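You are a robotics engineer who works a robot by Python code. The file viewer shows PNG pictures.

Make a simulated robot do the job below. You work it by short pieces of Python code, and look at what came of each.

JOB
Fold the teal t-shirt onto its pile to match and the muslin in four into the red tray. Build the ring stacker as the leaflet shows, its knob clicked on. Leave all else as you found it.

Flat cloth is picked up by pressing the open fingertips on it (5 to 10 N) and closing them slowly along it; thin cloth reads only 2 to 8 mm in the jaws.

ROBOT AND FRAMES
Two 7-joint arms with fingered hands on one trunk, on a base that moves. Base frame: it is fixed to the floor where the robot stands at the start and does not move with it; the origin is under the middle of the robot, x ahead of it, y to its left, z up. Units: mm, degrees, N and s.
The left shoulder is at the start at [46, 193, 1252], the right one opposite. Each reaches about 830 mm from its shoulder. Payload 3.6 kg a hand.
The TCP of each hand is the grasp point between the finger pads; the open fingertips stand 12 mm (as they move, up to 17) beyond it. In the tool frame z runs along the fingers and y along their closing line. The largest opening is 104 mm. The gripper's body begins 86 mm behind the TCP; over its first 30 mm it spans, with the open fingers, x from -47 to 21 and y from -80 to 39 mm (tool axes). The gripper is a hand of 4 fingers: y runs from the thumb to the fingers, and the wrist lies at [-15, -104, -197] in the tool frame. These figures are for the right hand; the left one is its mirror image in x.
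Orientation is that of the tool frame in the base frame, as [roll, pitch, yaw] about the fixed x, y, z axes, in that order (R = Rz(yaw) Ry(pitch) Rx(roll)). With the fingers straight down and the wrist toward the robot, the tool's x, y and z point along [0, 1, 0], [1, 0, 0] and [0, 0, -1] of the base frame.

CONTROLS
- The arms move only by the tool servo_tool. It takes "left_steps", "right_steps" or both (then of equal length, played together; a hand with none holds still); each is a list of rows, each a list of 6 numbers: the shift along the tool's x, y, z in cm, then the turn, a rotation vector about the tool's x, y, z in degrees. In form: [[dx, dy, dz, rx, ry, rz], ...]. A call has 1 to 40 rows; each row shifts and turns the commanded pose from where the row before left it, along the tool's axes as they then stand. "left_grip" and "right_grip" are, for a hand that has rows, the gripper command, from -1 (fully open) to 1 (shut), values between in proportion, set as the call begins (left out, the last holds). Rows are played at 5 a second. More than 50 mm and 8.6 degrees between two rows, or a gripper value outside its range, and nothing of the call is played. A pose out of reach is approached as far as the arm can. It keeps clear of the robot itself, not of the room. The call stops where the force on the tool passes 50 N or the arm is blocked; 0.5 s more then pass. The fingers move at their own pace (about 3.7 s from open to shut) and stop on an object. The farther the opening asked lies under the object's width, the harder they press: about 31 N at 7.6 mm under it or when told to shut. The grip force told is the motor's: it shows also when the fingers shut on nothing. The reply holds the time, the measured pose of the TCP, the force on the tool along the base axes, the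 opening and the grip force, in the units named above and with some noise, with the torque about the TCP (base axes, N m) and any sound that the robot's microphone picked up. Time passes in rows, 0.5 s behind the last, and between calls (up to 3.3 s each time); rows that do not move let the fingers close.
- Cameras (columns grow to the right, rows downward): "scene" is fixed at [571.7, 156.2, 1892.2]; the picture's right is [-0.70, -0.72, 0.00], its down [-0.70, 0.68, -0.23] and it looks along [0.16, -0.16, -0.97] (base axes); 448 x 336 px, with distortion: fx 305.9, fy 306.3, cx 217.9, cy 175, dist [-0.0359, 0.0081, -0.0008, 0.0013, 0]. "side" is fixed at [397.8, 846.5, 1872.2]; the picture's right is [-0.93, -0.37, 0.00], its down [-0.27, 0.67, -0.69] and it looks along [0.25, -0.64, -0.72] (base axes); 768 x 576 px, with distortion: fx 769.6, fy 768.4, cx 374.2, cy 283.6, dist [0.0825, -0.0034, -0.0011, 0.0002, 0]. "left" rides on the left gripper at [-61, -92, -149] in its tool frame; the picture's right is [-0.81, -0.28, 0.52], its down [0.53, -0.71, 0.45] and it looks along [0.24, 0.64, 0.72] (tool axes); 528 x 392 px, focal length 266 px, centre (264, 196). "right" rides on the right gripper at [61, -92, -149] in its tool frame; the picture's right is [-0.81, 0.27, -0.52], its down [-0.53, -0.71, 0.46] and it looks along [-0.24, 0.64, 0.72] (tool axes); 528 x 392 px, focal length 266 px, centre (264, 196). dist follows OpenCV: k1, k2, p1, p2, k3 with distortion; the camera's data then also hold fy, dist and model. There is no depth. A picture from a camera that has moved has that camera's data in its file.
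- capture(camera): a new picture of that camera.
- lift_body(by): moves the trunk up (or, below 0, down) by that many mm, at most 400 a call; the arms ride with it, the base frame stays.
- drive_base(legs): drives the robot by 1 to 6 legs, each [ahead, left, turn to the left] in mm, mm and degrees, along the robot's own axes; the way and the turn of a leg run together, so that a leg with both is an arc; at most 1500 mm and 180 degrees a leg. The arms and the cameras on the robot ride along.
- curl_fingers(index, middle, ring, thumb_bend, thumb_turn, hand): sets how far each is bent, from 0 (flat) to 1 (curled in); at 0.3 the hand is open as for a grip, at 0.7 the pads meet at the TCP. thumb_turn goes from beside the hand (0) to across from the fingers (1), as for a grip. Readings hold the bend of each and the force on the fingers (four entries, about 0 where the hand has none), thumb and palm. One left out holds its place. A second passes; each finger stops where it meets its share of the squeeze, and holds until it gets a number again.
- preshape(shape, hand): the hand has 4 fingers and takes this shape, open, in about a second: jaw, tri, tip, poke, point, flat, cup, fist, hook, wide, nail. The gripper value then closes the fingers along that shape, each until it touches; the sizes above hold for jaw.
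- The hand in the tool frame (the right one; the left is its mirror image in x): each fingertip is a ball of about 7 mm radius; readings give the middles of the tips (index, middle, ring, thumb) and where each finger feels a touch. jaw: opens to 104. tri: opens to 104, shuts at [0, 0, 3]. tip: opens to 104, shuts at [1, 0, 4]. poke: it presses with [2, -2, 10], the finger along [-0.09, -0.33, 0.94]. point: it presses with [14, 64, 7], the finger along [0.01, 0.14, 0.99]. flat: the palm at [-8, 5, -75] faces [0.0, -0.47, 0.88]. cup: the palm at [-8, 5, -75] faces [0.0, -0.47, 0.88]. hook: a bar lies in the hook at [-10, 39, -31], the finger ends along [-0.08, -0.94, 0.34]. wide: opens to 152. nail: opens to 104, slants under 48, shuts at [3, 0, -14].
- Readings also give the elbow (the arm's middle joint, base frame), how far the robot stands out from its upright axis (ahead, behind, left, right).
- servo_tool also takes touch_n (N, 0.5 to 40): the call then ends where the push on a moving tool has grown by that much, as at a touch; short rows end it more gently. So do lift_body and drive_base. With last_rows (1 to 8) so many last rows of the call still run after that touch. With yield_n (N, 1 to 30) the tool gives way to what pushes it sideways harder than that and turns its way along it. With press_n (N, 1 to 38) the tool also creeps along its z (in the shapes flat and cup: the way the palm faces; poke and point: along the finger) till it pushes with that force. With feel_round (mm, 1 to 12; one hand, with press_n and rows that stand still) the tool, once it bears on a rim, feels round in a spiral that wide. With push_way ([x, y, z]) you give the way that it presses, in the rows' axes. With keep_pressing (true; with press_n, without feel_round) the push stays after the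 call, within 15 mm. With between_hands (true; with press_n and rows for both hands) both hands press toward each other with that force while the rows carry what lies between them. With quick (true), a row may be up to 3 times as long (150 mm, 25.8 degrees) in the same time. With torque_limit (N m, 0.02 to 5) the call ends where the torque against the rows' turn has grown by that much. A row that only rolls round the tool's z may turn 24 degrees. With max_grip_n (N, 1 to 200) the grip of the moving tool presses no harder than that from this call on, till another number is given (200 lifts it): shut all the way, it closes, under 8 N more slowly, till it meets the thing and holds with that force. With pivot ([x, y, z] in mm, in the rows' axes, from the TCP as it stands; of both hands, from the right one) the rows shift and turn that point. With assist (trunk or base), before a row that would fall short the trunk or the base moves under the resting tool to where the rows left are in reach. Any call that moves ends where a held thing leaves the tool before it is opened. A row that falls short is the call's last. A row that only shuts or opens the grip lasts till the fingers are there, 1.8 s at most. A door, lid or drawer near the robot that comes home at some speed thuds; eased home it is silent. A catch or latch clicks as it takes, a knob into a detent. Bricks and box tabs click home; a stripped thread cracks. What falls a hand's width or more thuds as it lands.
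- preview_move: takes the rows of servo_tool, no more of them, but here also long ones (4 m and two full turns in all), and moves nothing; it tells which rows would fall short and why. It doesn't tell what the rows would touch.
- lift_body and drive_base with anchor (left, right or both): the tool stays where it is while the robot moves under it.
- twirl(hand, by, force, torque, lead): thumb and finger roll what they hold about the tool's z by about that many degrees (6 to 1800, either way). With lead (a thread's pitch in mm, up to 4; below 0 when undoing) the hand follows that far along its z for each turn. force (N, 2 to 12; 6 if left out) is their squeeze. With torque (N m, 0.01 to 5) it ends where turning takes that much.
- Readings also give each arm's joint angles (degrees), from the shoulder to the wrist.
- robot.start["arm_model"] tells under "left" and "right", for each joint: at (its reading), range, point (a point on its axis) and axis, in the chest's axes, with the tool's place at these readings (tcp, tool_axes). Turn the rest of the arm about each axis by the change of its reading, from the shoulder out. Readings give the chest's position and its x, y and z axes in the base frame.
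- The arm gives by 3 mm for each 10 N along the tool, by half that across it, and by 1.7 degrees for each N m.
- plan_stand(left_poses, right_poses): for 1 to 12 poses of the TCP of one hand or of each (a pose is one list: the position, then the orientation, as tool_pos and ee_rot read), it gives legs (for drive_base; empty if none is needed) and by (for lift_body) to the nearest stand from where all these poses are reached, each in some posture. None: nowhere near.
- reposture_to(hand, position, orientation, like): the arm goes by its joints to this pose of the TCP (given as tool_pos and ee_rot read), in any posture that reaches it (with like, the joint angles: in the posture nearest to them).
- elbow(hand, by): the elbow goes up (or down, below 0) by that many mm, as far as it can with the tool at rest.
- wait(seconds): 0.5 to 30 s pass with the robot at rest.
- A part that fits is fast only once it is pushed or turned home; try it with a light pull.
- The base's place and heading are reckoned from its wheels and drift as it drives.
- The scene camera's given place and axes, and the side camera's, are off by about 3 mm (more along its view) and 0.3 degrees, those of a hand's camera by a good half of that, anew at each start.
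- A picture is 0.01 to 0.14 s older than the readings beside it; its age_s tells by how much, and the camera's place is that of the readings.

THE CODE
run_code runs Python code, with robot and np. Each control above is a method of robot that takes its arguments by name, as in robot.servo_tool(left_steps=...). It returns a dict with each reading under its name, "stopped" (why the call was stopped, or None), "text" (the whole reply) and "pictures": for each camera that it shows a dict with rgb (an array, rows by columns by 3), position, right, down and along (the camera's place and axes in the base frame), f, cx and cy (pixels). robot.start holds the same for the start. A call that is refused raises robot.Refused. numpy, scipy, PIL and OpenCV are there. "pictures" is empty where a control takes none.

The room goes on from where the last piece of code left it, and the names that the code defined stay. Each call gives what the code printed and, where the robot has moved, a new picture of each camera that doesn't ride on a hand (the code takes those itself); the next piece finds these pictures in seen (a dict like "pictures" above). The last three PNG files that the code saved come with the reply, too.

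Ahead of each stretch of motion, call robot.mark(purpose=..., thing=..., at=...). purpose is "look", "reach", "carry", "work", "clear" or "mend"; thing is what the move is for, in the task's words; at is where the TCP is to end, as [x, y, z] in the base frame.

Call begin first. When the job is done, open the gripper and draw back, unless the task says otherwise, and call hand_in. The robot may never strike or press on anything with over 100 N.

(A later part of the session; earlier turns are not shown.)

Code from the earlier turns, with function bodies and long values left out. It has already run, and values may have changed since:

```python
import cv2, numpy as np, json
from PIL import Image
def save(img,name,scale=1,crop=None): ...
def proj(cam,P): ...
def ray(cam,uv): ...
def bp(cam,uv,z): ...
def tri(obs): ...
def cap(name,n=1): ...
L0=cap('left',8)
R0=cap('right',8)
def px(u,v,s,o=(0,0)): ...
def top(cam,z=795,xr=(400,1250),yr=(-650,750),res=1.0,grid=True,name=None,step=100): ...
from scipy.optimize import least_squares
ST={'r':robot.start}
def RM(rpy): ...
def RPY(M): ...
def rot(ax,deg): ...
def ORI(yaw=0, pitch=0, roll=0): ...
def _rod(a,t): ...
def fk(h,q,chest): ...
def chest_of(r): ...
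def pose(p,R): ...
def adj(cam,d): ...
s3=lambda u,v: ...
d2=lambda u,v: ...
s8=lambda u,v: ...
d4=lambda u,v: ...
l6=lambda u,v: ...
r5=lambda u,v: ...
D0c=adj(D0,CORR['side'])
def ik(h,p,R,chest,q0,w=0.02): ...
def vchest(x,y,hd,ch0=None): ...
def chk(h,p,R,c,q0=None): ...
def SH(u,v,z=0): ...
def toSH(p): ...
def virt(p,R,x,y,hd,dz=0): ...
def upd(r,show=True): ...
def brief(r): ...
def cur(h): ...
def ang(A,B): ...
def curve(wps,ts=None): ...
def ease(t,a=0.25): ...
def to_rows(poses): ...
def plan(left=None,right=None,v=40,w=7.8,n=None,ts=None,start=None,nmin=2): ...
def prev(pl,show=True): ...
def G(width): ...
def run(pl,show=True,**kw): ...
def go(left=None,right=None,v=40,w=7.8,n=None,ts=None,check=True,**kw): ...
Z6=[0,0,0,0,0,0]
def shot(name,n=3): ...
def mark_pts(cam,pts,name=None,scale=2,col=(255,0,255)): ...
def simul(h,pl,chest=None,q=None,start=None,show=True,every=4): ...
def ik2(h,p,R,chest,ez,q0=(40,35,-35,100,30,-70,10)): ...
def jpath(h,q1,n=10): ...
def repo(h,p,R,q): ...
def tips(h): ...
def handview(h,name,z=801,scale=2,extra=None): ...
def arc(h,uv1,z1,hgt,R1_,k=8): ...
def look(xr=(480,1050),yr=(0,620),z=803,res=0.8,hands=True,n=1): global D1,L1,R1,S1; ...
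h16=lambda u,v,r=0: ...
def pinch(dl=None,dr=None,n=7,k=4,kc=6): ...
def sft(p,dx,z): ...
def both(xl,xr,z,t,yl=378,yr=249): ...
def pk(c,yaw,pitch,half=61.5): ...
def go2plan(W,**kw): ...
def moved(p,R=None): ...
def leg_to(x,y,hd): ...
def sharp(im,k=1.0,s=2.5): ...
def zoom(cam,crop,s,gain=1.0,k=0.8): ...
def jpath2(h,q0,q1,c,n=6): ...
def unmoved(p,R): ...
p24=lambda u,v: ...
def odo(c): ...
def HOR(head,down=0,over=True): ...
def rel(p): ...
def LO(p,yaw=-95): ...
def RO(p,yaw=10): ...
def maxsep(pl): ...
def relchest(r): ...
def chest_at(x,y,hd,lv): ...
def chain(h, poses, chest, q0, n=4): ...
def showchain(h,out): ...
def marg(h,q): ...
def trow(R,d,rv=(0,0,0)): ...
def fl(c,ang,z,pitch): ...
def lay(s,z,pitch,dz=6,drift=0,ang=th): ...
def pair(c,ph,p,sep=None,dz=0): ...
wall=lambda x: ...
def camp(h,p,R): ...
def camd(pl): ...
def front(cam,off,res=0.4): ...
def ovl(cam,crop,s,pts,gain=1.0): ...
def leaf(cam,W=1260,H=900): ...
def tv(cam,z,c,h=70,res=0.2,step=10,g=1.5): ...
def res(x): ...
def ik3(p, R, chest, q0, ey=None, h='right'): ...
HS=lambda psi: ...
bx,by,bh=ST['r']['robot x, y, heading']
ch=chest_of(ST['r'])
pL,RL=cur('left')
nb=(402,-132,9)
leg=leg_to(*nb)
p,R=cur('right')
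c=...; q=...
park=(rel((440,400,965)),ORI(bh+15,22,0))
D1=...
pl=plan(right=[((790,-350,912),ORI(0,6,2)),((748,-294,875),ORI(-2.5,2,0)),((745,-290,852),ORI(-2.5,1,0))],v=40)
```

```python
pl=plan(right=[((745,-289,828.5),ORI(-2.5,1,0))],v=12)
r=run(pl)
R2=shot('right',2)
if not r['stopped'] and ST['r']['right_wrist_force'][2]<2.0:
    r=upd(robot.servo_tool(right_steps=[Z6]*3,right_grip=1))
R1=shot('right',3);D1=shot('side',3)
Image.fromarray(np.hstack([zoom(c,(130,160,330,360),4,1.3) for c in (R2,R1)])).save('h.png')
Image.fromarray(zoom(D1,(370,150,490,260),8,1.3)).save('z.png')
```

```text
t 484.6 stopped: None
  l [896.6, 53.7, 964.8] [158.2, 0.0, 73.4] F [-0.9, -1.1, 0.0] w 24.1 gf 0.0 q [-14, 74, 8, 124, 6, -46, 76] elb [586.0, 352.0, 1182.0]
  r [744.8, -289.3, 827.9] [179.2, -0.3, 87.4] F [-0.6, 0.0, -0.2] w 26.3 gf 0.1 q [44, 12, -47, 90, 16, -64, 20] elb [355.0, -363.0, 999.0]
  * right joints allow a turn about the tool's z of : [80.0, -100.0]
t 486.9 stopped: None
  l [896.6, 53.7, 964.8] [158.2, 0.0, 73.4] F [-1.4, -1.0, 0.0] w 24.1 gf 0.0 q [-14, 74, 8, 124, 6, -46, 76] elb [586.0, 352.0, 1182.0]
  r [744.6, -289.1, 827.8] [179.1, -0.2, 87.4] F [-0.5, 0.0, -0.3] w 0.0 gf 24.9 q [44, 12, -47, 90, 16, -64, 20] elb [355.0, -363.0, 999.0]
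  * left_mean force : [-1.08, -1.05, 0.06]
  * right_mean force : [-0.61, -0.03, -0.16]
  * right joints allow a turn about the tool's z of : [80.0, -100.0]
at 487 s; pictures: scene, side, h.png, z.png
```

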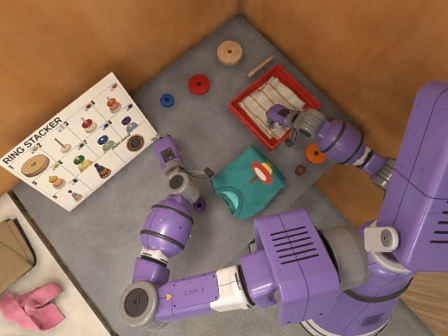

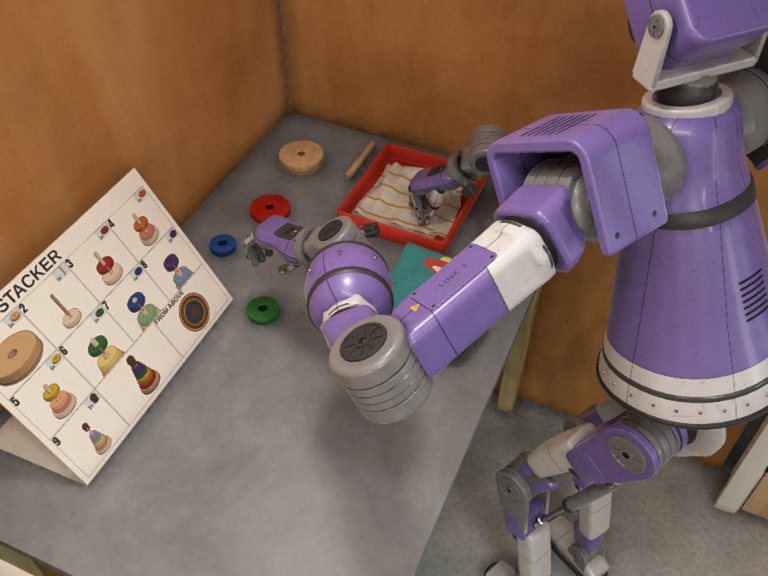

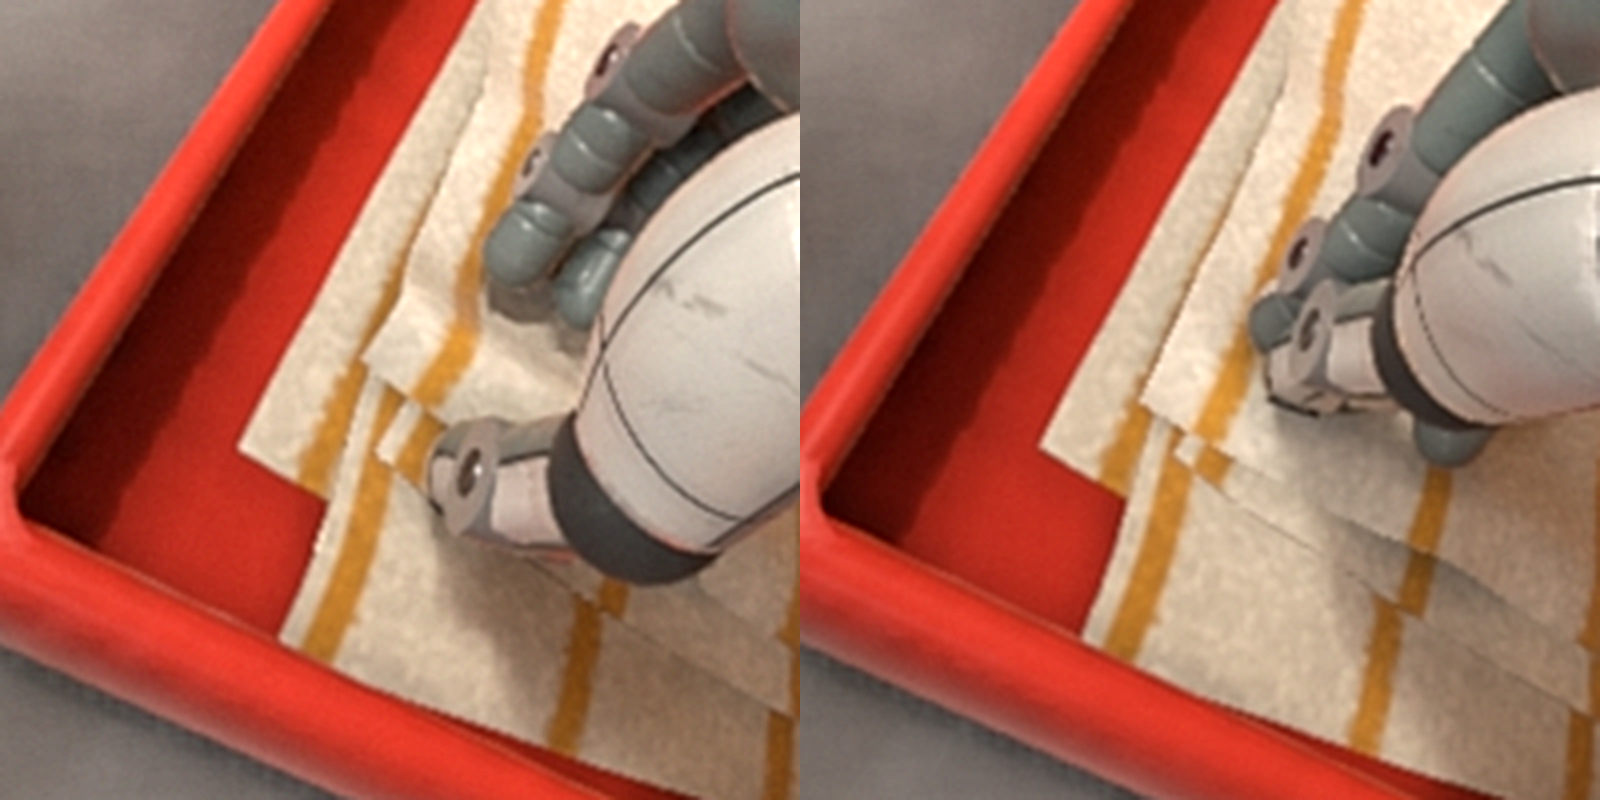

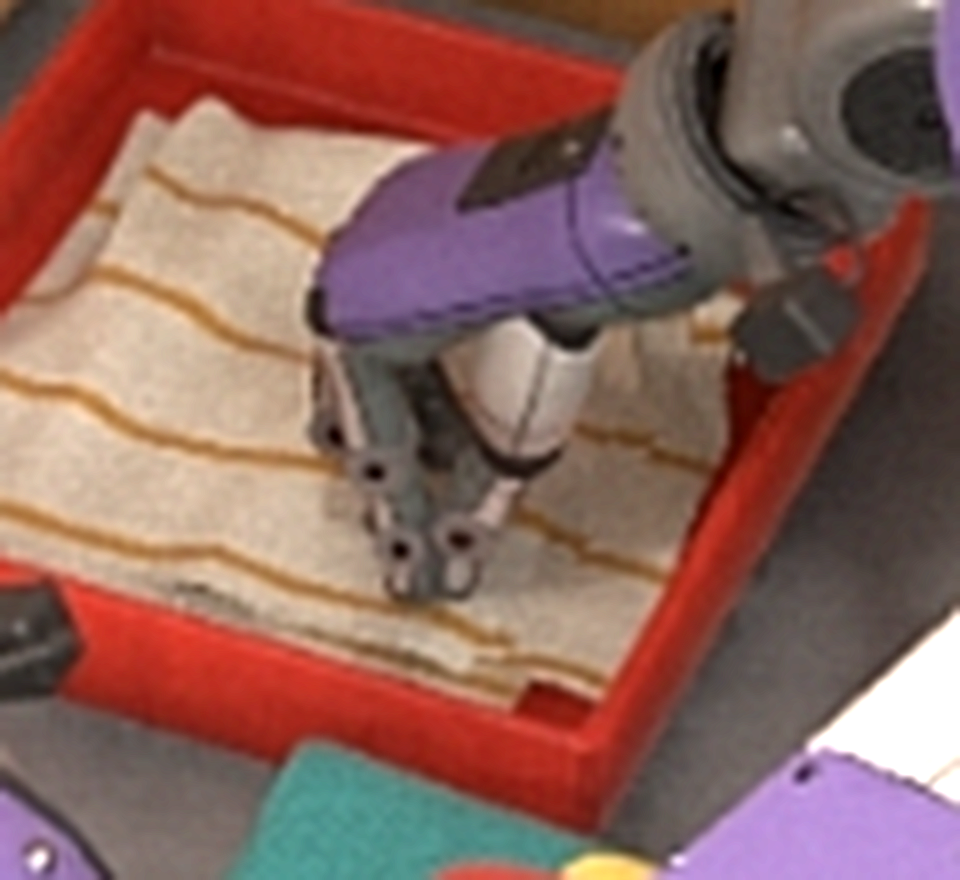

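```python
robot.mark(purpose='clear',thing='muslin',at=[800,-370,930])
pl=plan(right=[((747,-291,860),ORI(-2.5,1,0)),((800,-370,930),ORI(-12,2,0))],v=40)
simul('right',pl,every=9)
if prev(pl): r=run(pl,right_grip=G(12))
Image.fromarray(np.hstack([zoom(c,(0,0,528,392),2,1.3) for c in (L0,R0)])).save('h.png')
print(L0['position'],L0['along'],R0['position'],R0['along'])
S1=shot('scene',4);D1=shot('side',4)
Image.fromarray(np.hstack([np.clip(top(c,z=814,xr=(640,940),yr=(-520,-210),res=0.45,step=50)*1.25,0,255).astype(np.uint8) for c in (S1,D1)])).save('t1.png')
```

```text
r 0 [ 745. -289.  840.] [ 45.  12. -47.  92.  16. -66.  20.] 0.0 [ 357. -365. 1001.]
r 5 [ 800. -370.  930.] [ 58.  10. -39.  85.  20. -74.  21.] 0.0 [ 411. -390. 1045.]
rows 6 every row is in reach
t 488.5 stopped: None
  l [896.7, 53.7, 964.8] [158.2, 0.0, 73.4] F [-1.1, -0.6, -0.1] w 24.1 gf 0.1 q [-14, 74, 8, 124, 6, -46, 76] elb [586.0, 352.0, 1182.0]
  r [800.9, -370.3, 931.0] [178.3, -0.2, 77.9] F [-0.7, 0.1, -0.2] w 10.6 gf 0.1 q [60, 12, -42, 85, 22, -73, 23] elb [412.0, -400.0, 1053.0]
  * right joints allow a turn about the tool's z of : [100.0, -80.0]
[ 438.4  130.9 1117.7] [ 0.6432  0.2426 -0.7263] [ 368.4 -167.8 1094.6] [ 0.642  -0.2464 -0.726 ]
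at 489 s; pictures: scene, side, t1.png
```

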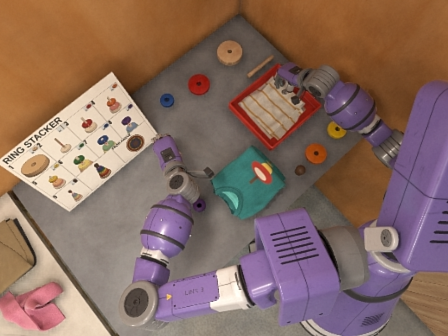

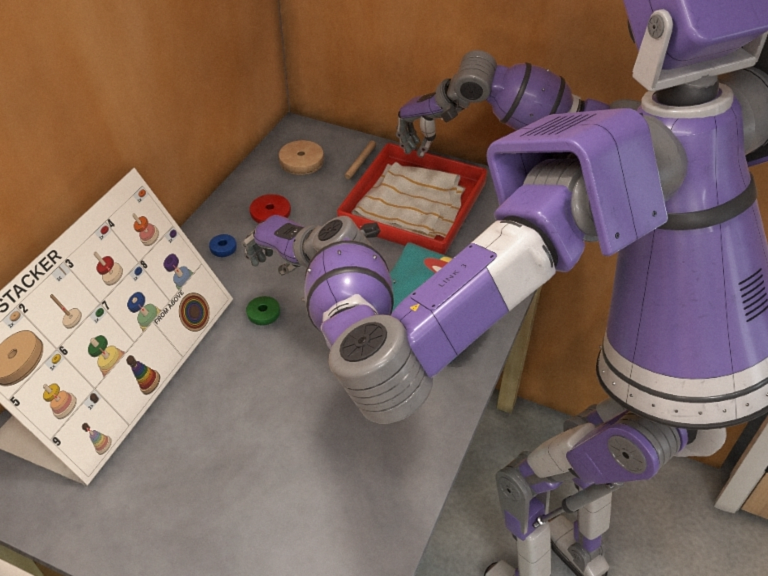

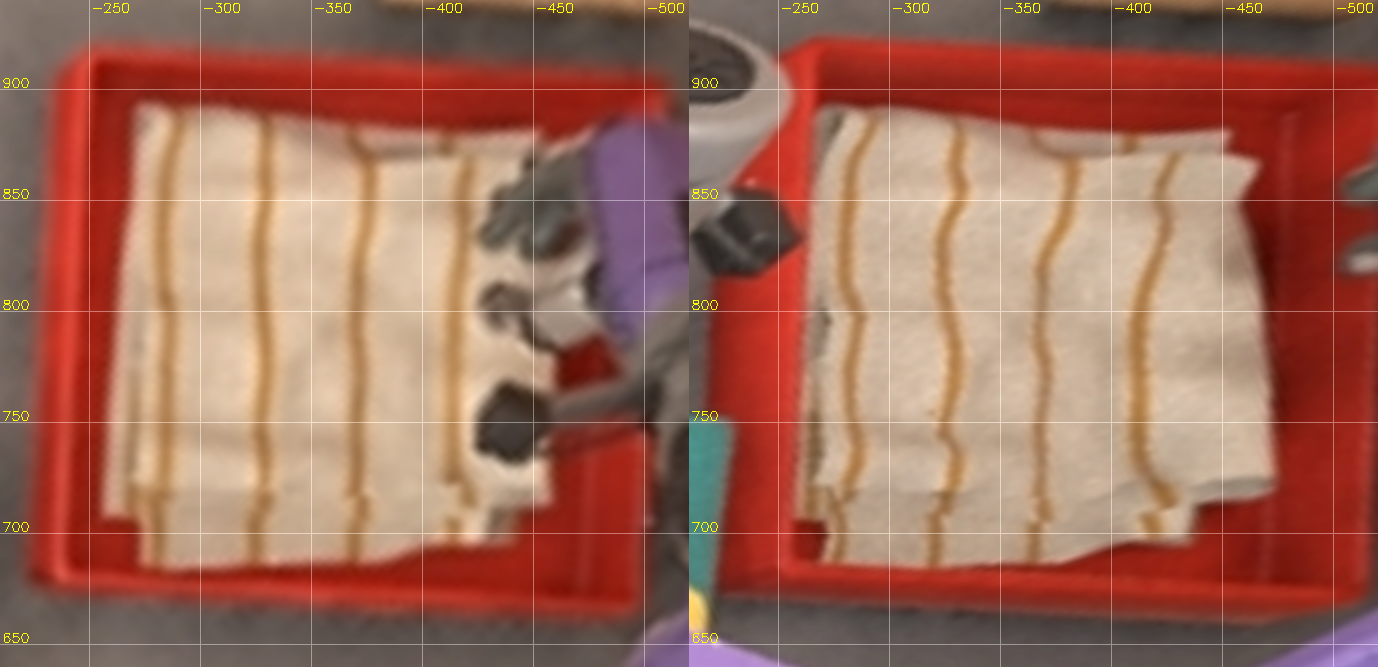

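```python
bx,by,bh=ST['r']['robot x, y, heading'];nb=(400,-132,9);leg=leg_to(*nb);print(leg)
for s in np.linspace(0,1,6):
    th=leg[2]*s;d=rot([0,0,1],bh+th/2)@np.array([leg[0]*s,leg[1]*s,0])*np.sinc(np.radians(th)/2/np.pi)
    M=rot([0,0,1],th);f=lambda p:(M@(np.array(p)-[bx,by,0])+[bx,by,0]+d).round()
    print(f((bx,by,0)),'R',f(cur('right')[0]),'relb',f(ST['r']['right_elbow']),'L',f(cur('left')[0]),'lelb',f(ST['r']['left_elbow']))
Image.fromarray(np.hstack([zoom(c,(0,0,528,392),2,1.3) for c in (L0,R0)])).save('h0.png')
```

```text
[102.85375970628724, -56.86496561169984, 40.4]
[312. -58.   0.] R [ 801. -370.  931.] relb [ 412. -400. 1053.] L [897.  54. 965.] lelb [ 586.  352. 1182.]
[325. -77.   0.] R [ 853. -318.  931.] relb [ 472. -402. 1053.] L [888. 115. 965.] lelb [ 539.  367. 1182.]
[341. -95.   0.] R [ 897. -259.  931.] relb [ 532. -396. 1053.] L [871. 175. 965.] lelb [ 490.  375. 1182.]
[ 359. -110.    0.] R [ 933. -194.  931.] relb [ 590. -381. 1053.] L [846. 232. 965.] lelb [ 440.  376. 1182.]
[ 379. -122.    0.] R [ 959. -125.  931.] relb [ 646. -358. 1053.] L [813. 284. 965.] lelb [ 391.  370. 1182.]
[ 400. -132.    0.] R [975. -53. 931.] relb [ 698. -328. 1053.] L [773. 332. 965.] lelb [ 343.  358. 1182.]
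at 489 s; pictures: none, as the robot has not moved
```

```python
Image.fromarray(np.hstack([zoom(c,(0,0,528,392),1.8,1.3) for c in (L0,R0)])).save('h0.png')
Image.fromarray(zoom(D0c,(380,200,768,576),3,1.4)).save('z.png')
```

```text
at 489 s; pictures: h0.png, z.png
```

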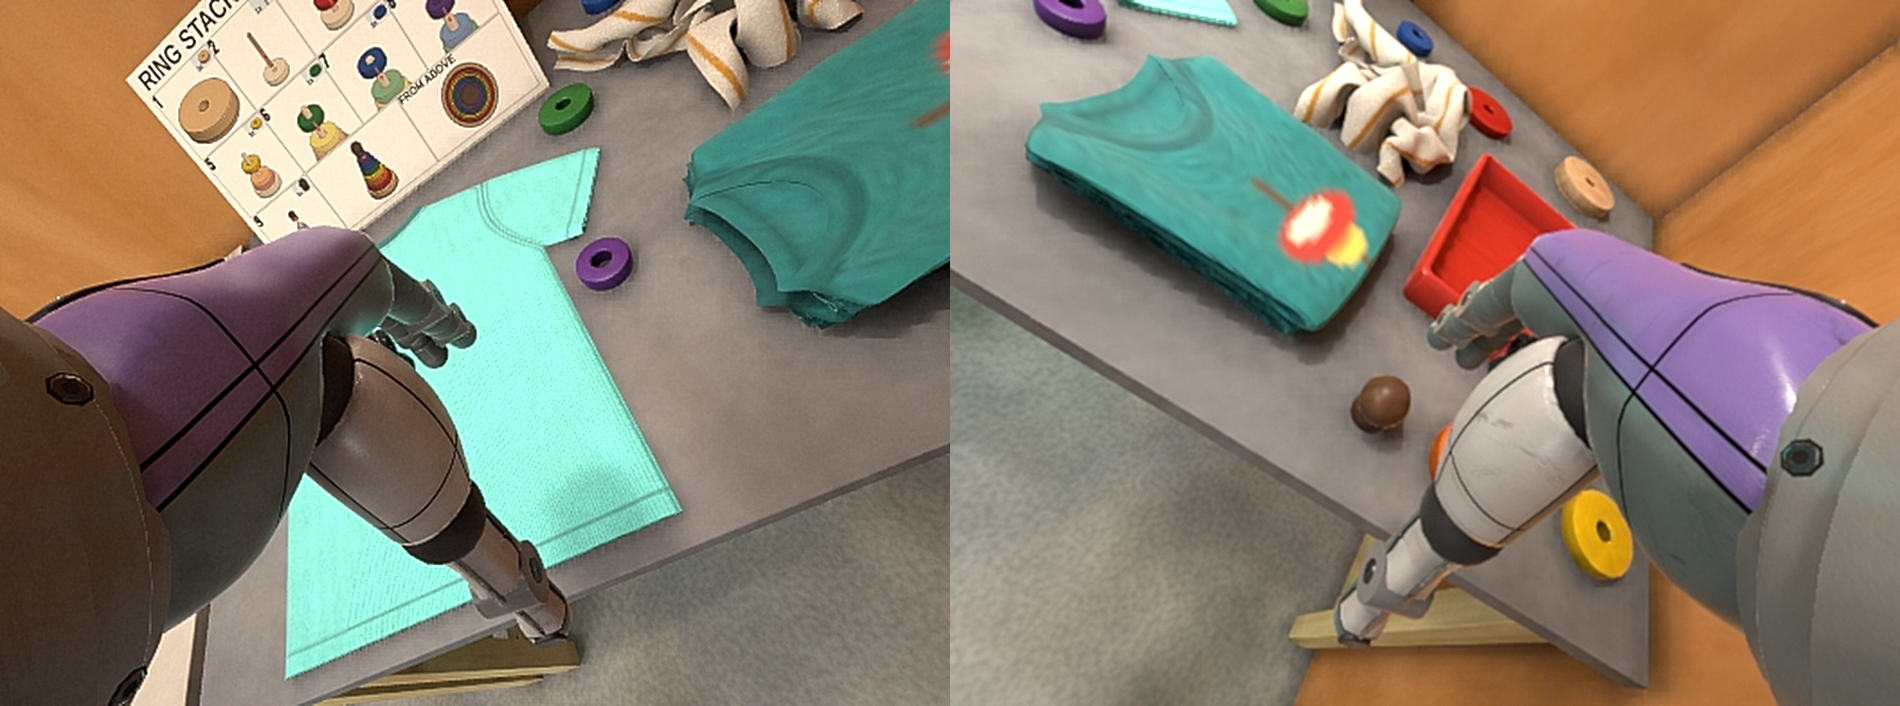

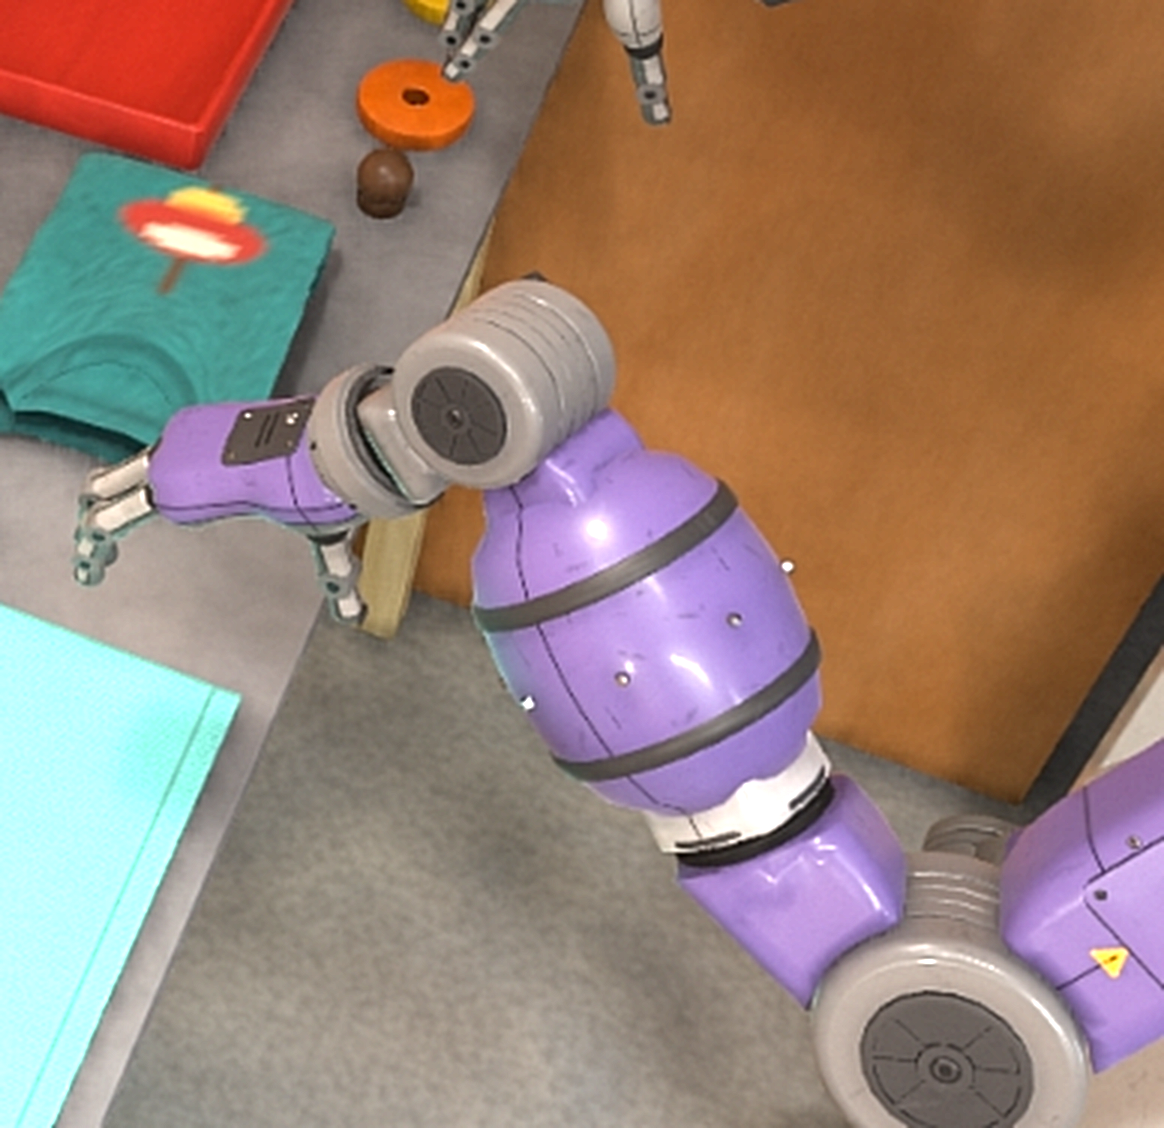

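```python
print(bp(D0c,(507,411),0).round(),bp(R0,(1300/1.8-528,638/1.8),0).round())
robot.mark(purpose='reach',thing='ring stacker (post)',at=[960,-410,815])
r=upd(robot.drive_base(legs=[leg]));print(ST['r']['robot x, y, heading'],ST['r']['stands out'])
look((850,1200),(-560,150),817,0.8,n=1)
```

```text
[ 512. -487.    0.] [ 507. -506.    0.]
t 490.9 stopped: None
  l [773.2, 334.0, 964.8] [158.2, 0.0, 113.5] F [-0.3, -1.2, -0.1] w 24.1 gf 0.1 q [-14, 74, 8, 124, 6, -46, 76] elb [343.0, 362.0, 1182.0]
  r [972.9, -52.4, 930.6] [178.2, -0.1, 118.0] F [-0.6, -0.2, -0.3] w 10.6 gf 0.1 q [60, 12, -43, 85, 22, -73, 23] elb [694.0, -326.0, 1052.0]
[396.9, -128.6, 8.6] [640.0, 260.0, 570.0, 310.0]
at 491 s; pictures: scene, side, t1.png, h.png
```

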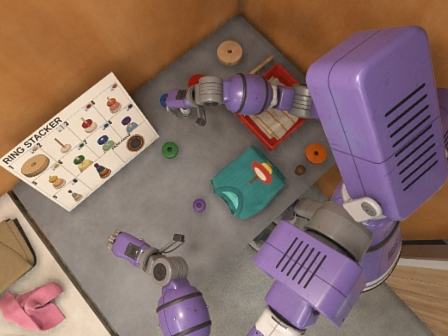

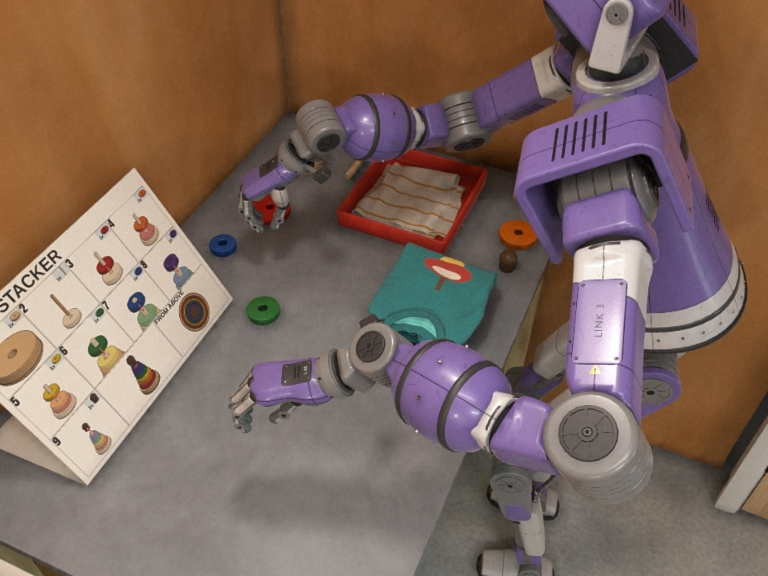

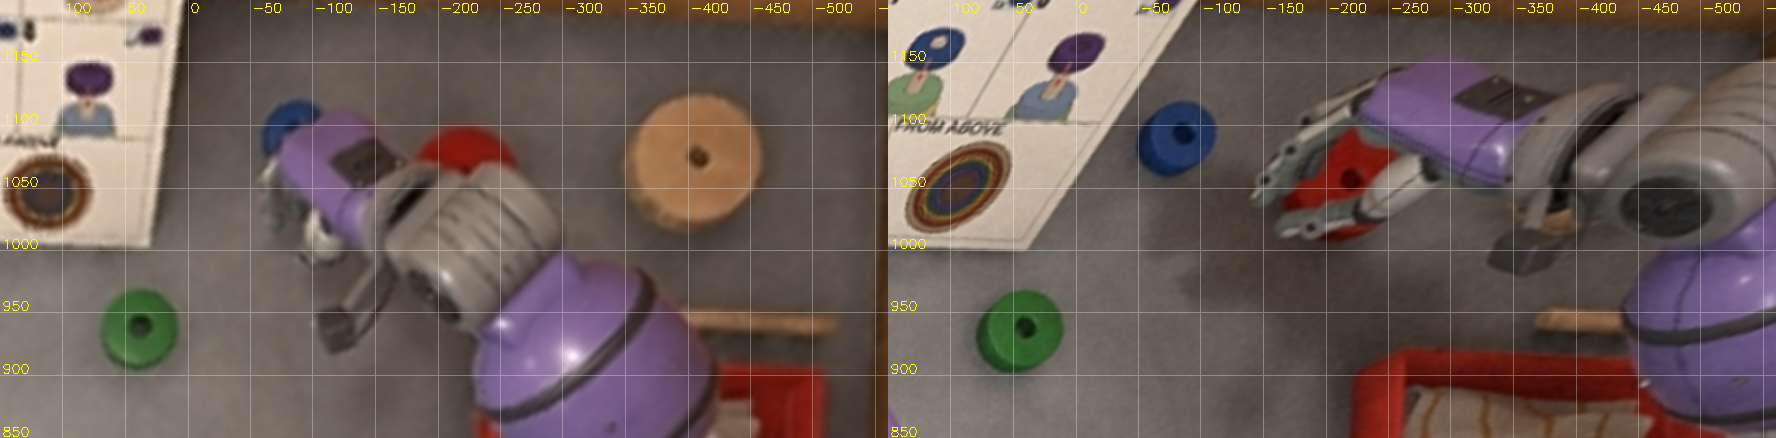

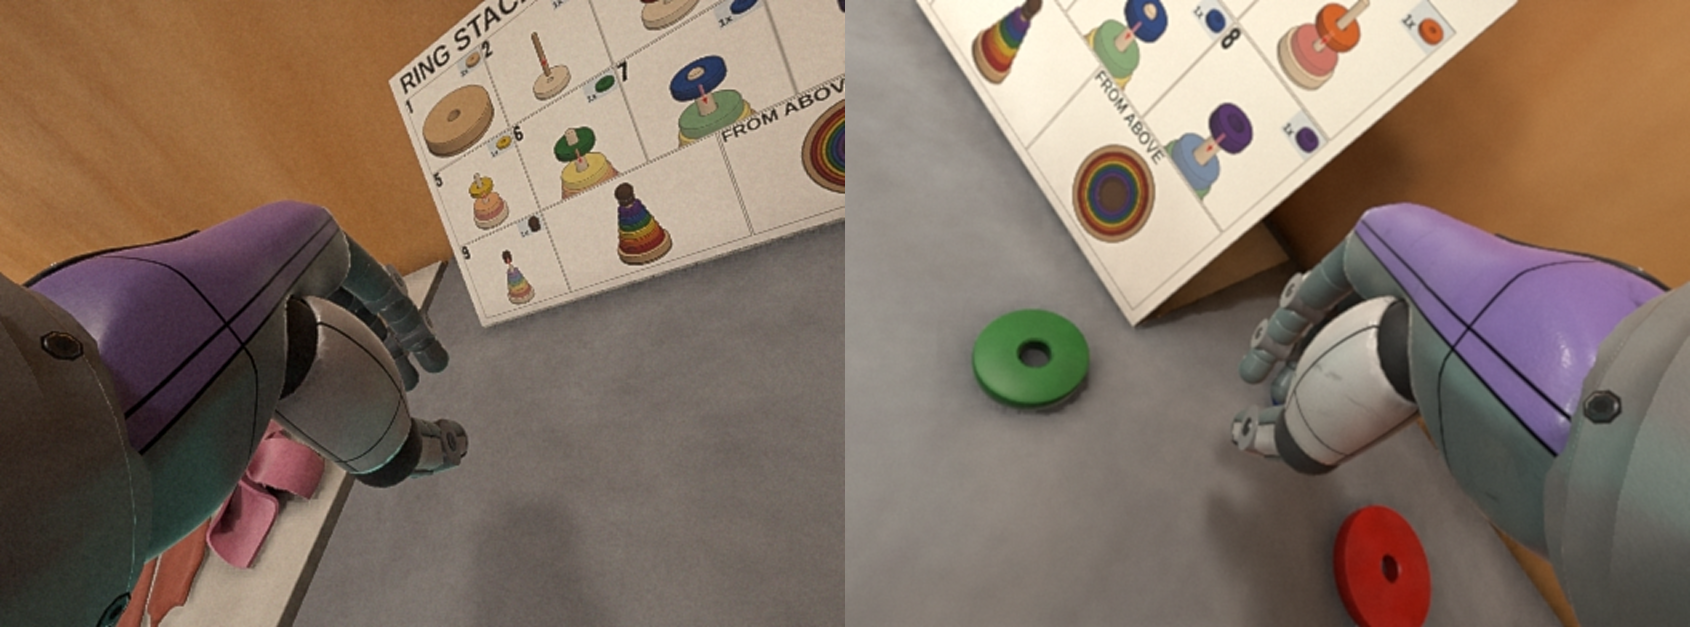

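```python
from scipy.spatial import ConvexHull
def rect(cam,z,c,h,res):
    xs=np.arange(c[0]+h,c[0]-h,-res);ys=np.arange(c[1]+h,c[1]-h,-res);Y,X=np.meshgrid(ys,xs)
    uv=proj(cam,np.stack([X,Y,np.full_like(X,z)],-1).reshape(-1,3)).reshape(X.shape+(2,)).astype(np.float32)
    return cv2.remap(cam['rgb'],uv[...,0],uv[...,1],cv2.INTER_CUBIC)
def samp(cam,uv):
    uv=np.asarray(uv,np.float32);sh=uv.shape[:-1];uv=uv.reshape(1,-1,2) if uv.ndim==2 else uv
    return cv2.remap(cam['rgb'].astype(np.float32),uv[...,0],uv[...,1],cv2.INTER_CUBIC,borderMode=cv2.BORDER_REPLICATE).reshape(sh+(3,))
def circ(c,r,a,ax=None):
    if ax is None: u,v=np.array([1.,0,0]),np.array([0,1.,0])
    else:
        ax=np.array(ax,float)/np.linalg.norm(ax);u=np.cross(ax,[0.3,0.9,0.1]);u/=np.linalg.norm(u);v=np.cross(ax,u)
    return np.array(c,float)+r*(np.cos(a)[:,None]*u+np.sin(a)[:,None]*v)
def edge_pts(cam,uv,nrm,w=4,mode='chroma',thr=None):
    t=np.arange(-w,w+0.01,0.125);P=uv[:,None]+nrm[:,None]*t[None,:,None];I=samp(cam,P)
    if mode=='chroma':
        m=I.mean(-1,keepdims=True);F=I-m
    else: F=I
    g=np.linalg.norm(F[:,6:]-F[:,:-6],axis=-1);k=g.argmax(1);tt=t[3:-3]
    out=[];
    for i in range(len(uv)):
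        lo,hi=max(k[i]-8,0),min(k[i]+9,g.shape[1]);ww=np.clip(g[i,lo:hi]-0.5*g[i,k[i]],0,None)
        out.append((ww*tt[lo:hi]).sum()/max(ww.sum(),1e-9))
    return uv+nrm*np.array(out)[:,None],g.max(1)
def hull_of(cam,c,r,z0,z1):
    a=np.linspace(0,2*np.pi,180,endpoint=False)
    uv=np.vstack([proj(cam,circ([c[0],c[1],z],r,a)) for z in (z0,z1)]);H=ConvexHull(uv);return uv,H
def fit_disc(cams,c,r,z1,z0=800.,fix=(),w=4,it=3,show=True,masks=None):
    x=np.array([c[0],c[1],r,z1,z0],float);free=[i for i in range(5) if ['x','y','r','z1','z0'][i] not in fix]
    for k in range(it):
        E=[]
        for j,cam in enumerate(cams):
            uv,H=hull_of(cam,x[:2],x[2],x[4],x[3]);V=uv[H.vertices];d=np.roll(V,-1,0)-V;L=np.linalg.norm(d,axis=1);s=np.r_[0,np.cumsum(L)]
            ss=np.arange(0,s[-1],1.0);i=np.searchsorted(s,ss,'right')-1;P=V[i]+d[i]*((ss-s[i])/L[i])[:,None];n=np.c_[d[i,1],-d[i,0]]/L[i,None]
            if ((P-P.mean(0))*n).sum()<0:n=-n
            hh,ww=cam['rgb'].shape[:2];ok=(P[:,0]>3)&(P[:,1]>3)&(P[:,0]<ww-4)&(P[:,1]<hh-4)
            if masks and masks[j] is not None: ok&=masks[j](P)
            e,g=edge_pts(cam,P[ok],n[ok],w if k==0 else 2);E.append(e[g>0.25*np.median(g)])
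        def f(y):
            xx=x.copy();xx[free]=y;o=[]
            for cam,e in zip(cams,E):
                uv,H=hull_of(cam,xx[:2],xx[2],xx[4],xx[3]);o.append((e@H.equations[:,:2].T+H.equations[:,2]).max(1))
            return np.concatenate(o)
        s=least_squares(f,x[free],loss='cauchy',f_scale=0.3,x_scale=1.0,diff_step=None);x[free]=s.x
    if show: print('disc',x.round(2),'med res',np.median(abs(s.fun)).round(2),'n',len(s.fun))
    return x
def fit_hole(cam,c,r,z,w=2.5,it=3,show=True,arc=None,fixr=False,ax=None):
    x=np.array([c[0],c[1],r],float);a=np.linspace(0,2*np.pi,72,endpoint=False) if arc is None else np.radians(np.arange(arc[0],arc[1],4))
    for k in range(it):
        uv=proj(cam,circ([x[0],x[1],z],x[2],a));n=proj(cam,circ([x[0],x[1],z],x[2]+0.5,a))-uv;n/=np.linalg.norm(n,axis=1)[:,None]
        e,g=edge_pts(cam,uv,n,w if k==0 else 1.5,'rgb');P=np.array([bp(cam,q,z)[:2] for q in e])
        s=least_squares(lambda y:np.r_[np.linalg.norm(P-y[:2],axis=1)-y[2],(y[2]-r)*(30 if fixr else 0)],x,loss='cauchy',f_scale=0.25);x=s.x
    if show: print('hole',x.round(2),'res',np.median(abs(s.fun)).round(2))
    return x
def draw(cam,curves,crop,s,gain=1.3):
    im=zoom(cam,crop,s,gain,0.3).copy()
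    for C in curves:
        uv=(proj(cam,np.atleast_2d(C))-crop[:2]+0.5)*s-0.5
        for q in uv: cv2.circle(im,(int(round(q[0])),int(round(q[1]))),1,(255,255,255),-1)
    return im
def cropat(cam,p,h):
    u,v=proj(cam,np.array([p],float))[0];H,W=cam['rgb'].shape[:2];u=int(np.clip(u,h,W-h));v=int(np.clip(v,h,H-h));return np.array([u-h,v-h,u+h,v+h])
A36=np.linspace(0,2*np.pi,48,endpoint=False)
R1=shot('right',6);OBS={'drive':R1}
g0=bp(R1,h16(1034,353,1),817);r0=bp(R1,h16(1390,568,1),817);print(g0.round(1),r0.round(1))
xg=fit_disc([R1],g0,31,817,fix=('z0',));hg=fit_hole(R1,xg[:2],9,xg[3])
xr=fit_disc([R1],r0,43,817,fix=('z0',));hr=fit_hole(R1,xr[:2],9,xr[3])
Image.fromarray(np.hstack([draw(R1,[circ([x[0],x[1],x[3]],x[2],A36),circ([x[0],x[1],x[4]],x[2],A36),circ([h[0],h[1],x[3]],h[2],A36[::2])],cropat(R1,[x[0],x[1],810],50),9) for x,h in((xg,hg),(xr,hr))])).save('z.png')
```

```text
[943.3  44.8 817. ] [1062.9 -213.4  817. ]
disc [947.4   48.69  31.58 804.1  800.  ] med res 0.2 n 212
hole [947.44  48.74   9.29] res 0.18
disc [1066.05 -215.59   42.44  812.75  800.  ] med res 0.12 n 179
hole [1066.01 -215.69    8.42] res 0.2
at 491 s; pictures: z.png
```

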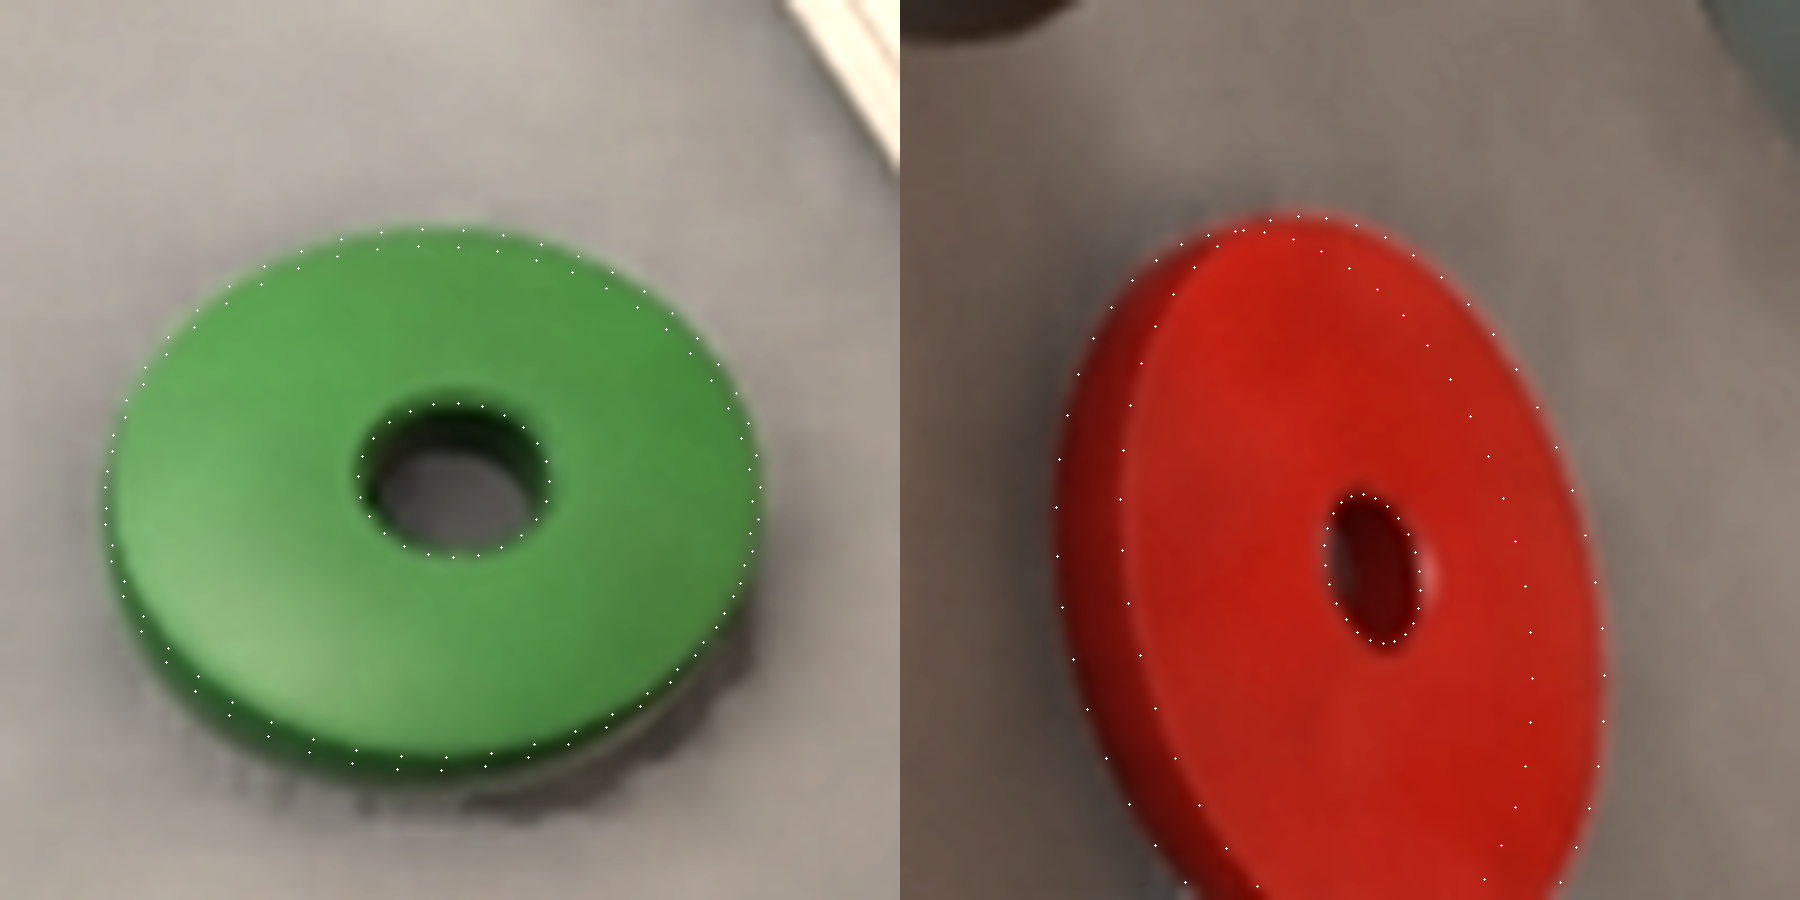

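```python
pl=plan(right=[((965,-250,925),ORI(12,0,0)),((958,-385,895),ORI(-1,-2,0)),((962,-401,862),ORI(-2.7,-2,0))],v=48)
simul('right',pl,every=3)
robot.mark(purpose='reach',thing='ring stacker post',at=[962,-401,813])
if prev(pl):
    r=run(pl,right_grip=G(36))
    R1=shot('right',6);OBS['posthover']=R1
    Image.fromarray(zoom(R1,(0,0,528,392),3,1.5)).save('h.png')
    Image.fromarray(np.hstack([np.clip(top(R1,z=z,xr=(890,1000),yr=(-480,-340),res=0.15,step=10)*1.5,0,255).astype(np.uint8) for z in (808,840)])).save('t2.png')
```

```text
r 0 [973. -59. 931.] [ 59.  13. -42.  86.  22. -74.  23.] 0.0 [ 693. -330. 1051.]
r 3 [ 969. -157.  929.] [ 53.  24. -36.  96.  24. -77.  26.] 0.0 [ 670. -396. 1043.]
r 6 [ 963. -282.  922.] [ 44.  38. -26. 102.  29. -76.  29.] 0.0 [ 631. -470. 1051.]
r 9 [ 958. -390.  890.] [ 36.  46. -18.  97.  32. -69.  30.] 0.0 [ 594. -512. 1061.]
r 11 [ 962. -401.  862.] [ 35.  44. -19.  92.  31. -64.  29.] 0.0 [ 591. -508. 1055.]
rows 12 every row is in reach
t 493.1 stopped: stopped in row 10 (right hand): the arm was blocked; the commanded pose is now the measured one
  l [772.1, 336.5, 964.0] [158.2, 0.1, 113.6] F [-0.4, -1.7, 0.1] w 24.1 gf 0.0 q [-15, 74, 8, 124, 6, -46, 76] elb [343.0, 363.0, 1182.0]
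  r [962.0, -315.6, 917.7] [-179.2, -0.7, 96.2] F [-0.3, -0.4, -0.5] w 34.7 gf 0.1 q [42, 41, -23, 101, 31, -74, 29] elb [619.0, -488.0, 1055.0]
  * right joints allow a turn about the tool's z of : [150.0, -120.0]
  * the right forearm leant on something, up to 57 N : 
  * hardest press of base, trunk or arm so far : 44 N
  * stops so far : 1
  * stopped in row 10 (right hand) : the arm was blocked; the commanded pose is now the measured one
at 493 s; hardest press of base, trunk or arm so far: 44 N; pictures: scene, side, h.png, t2.png
```

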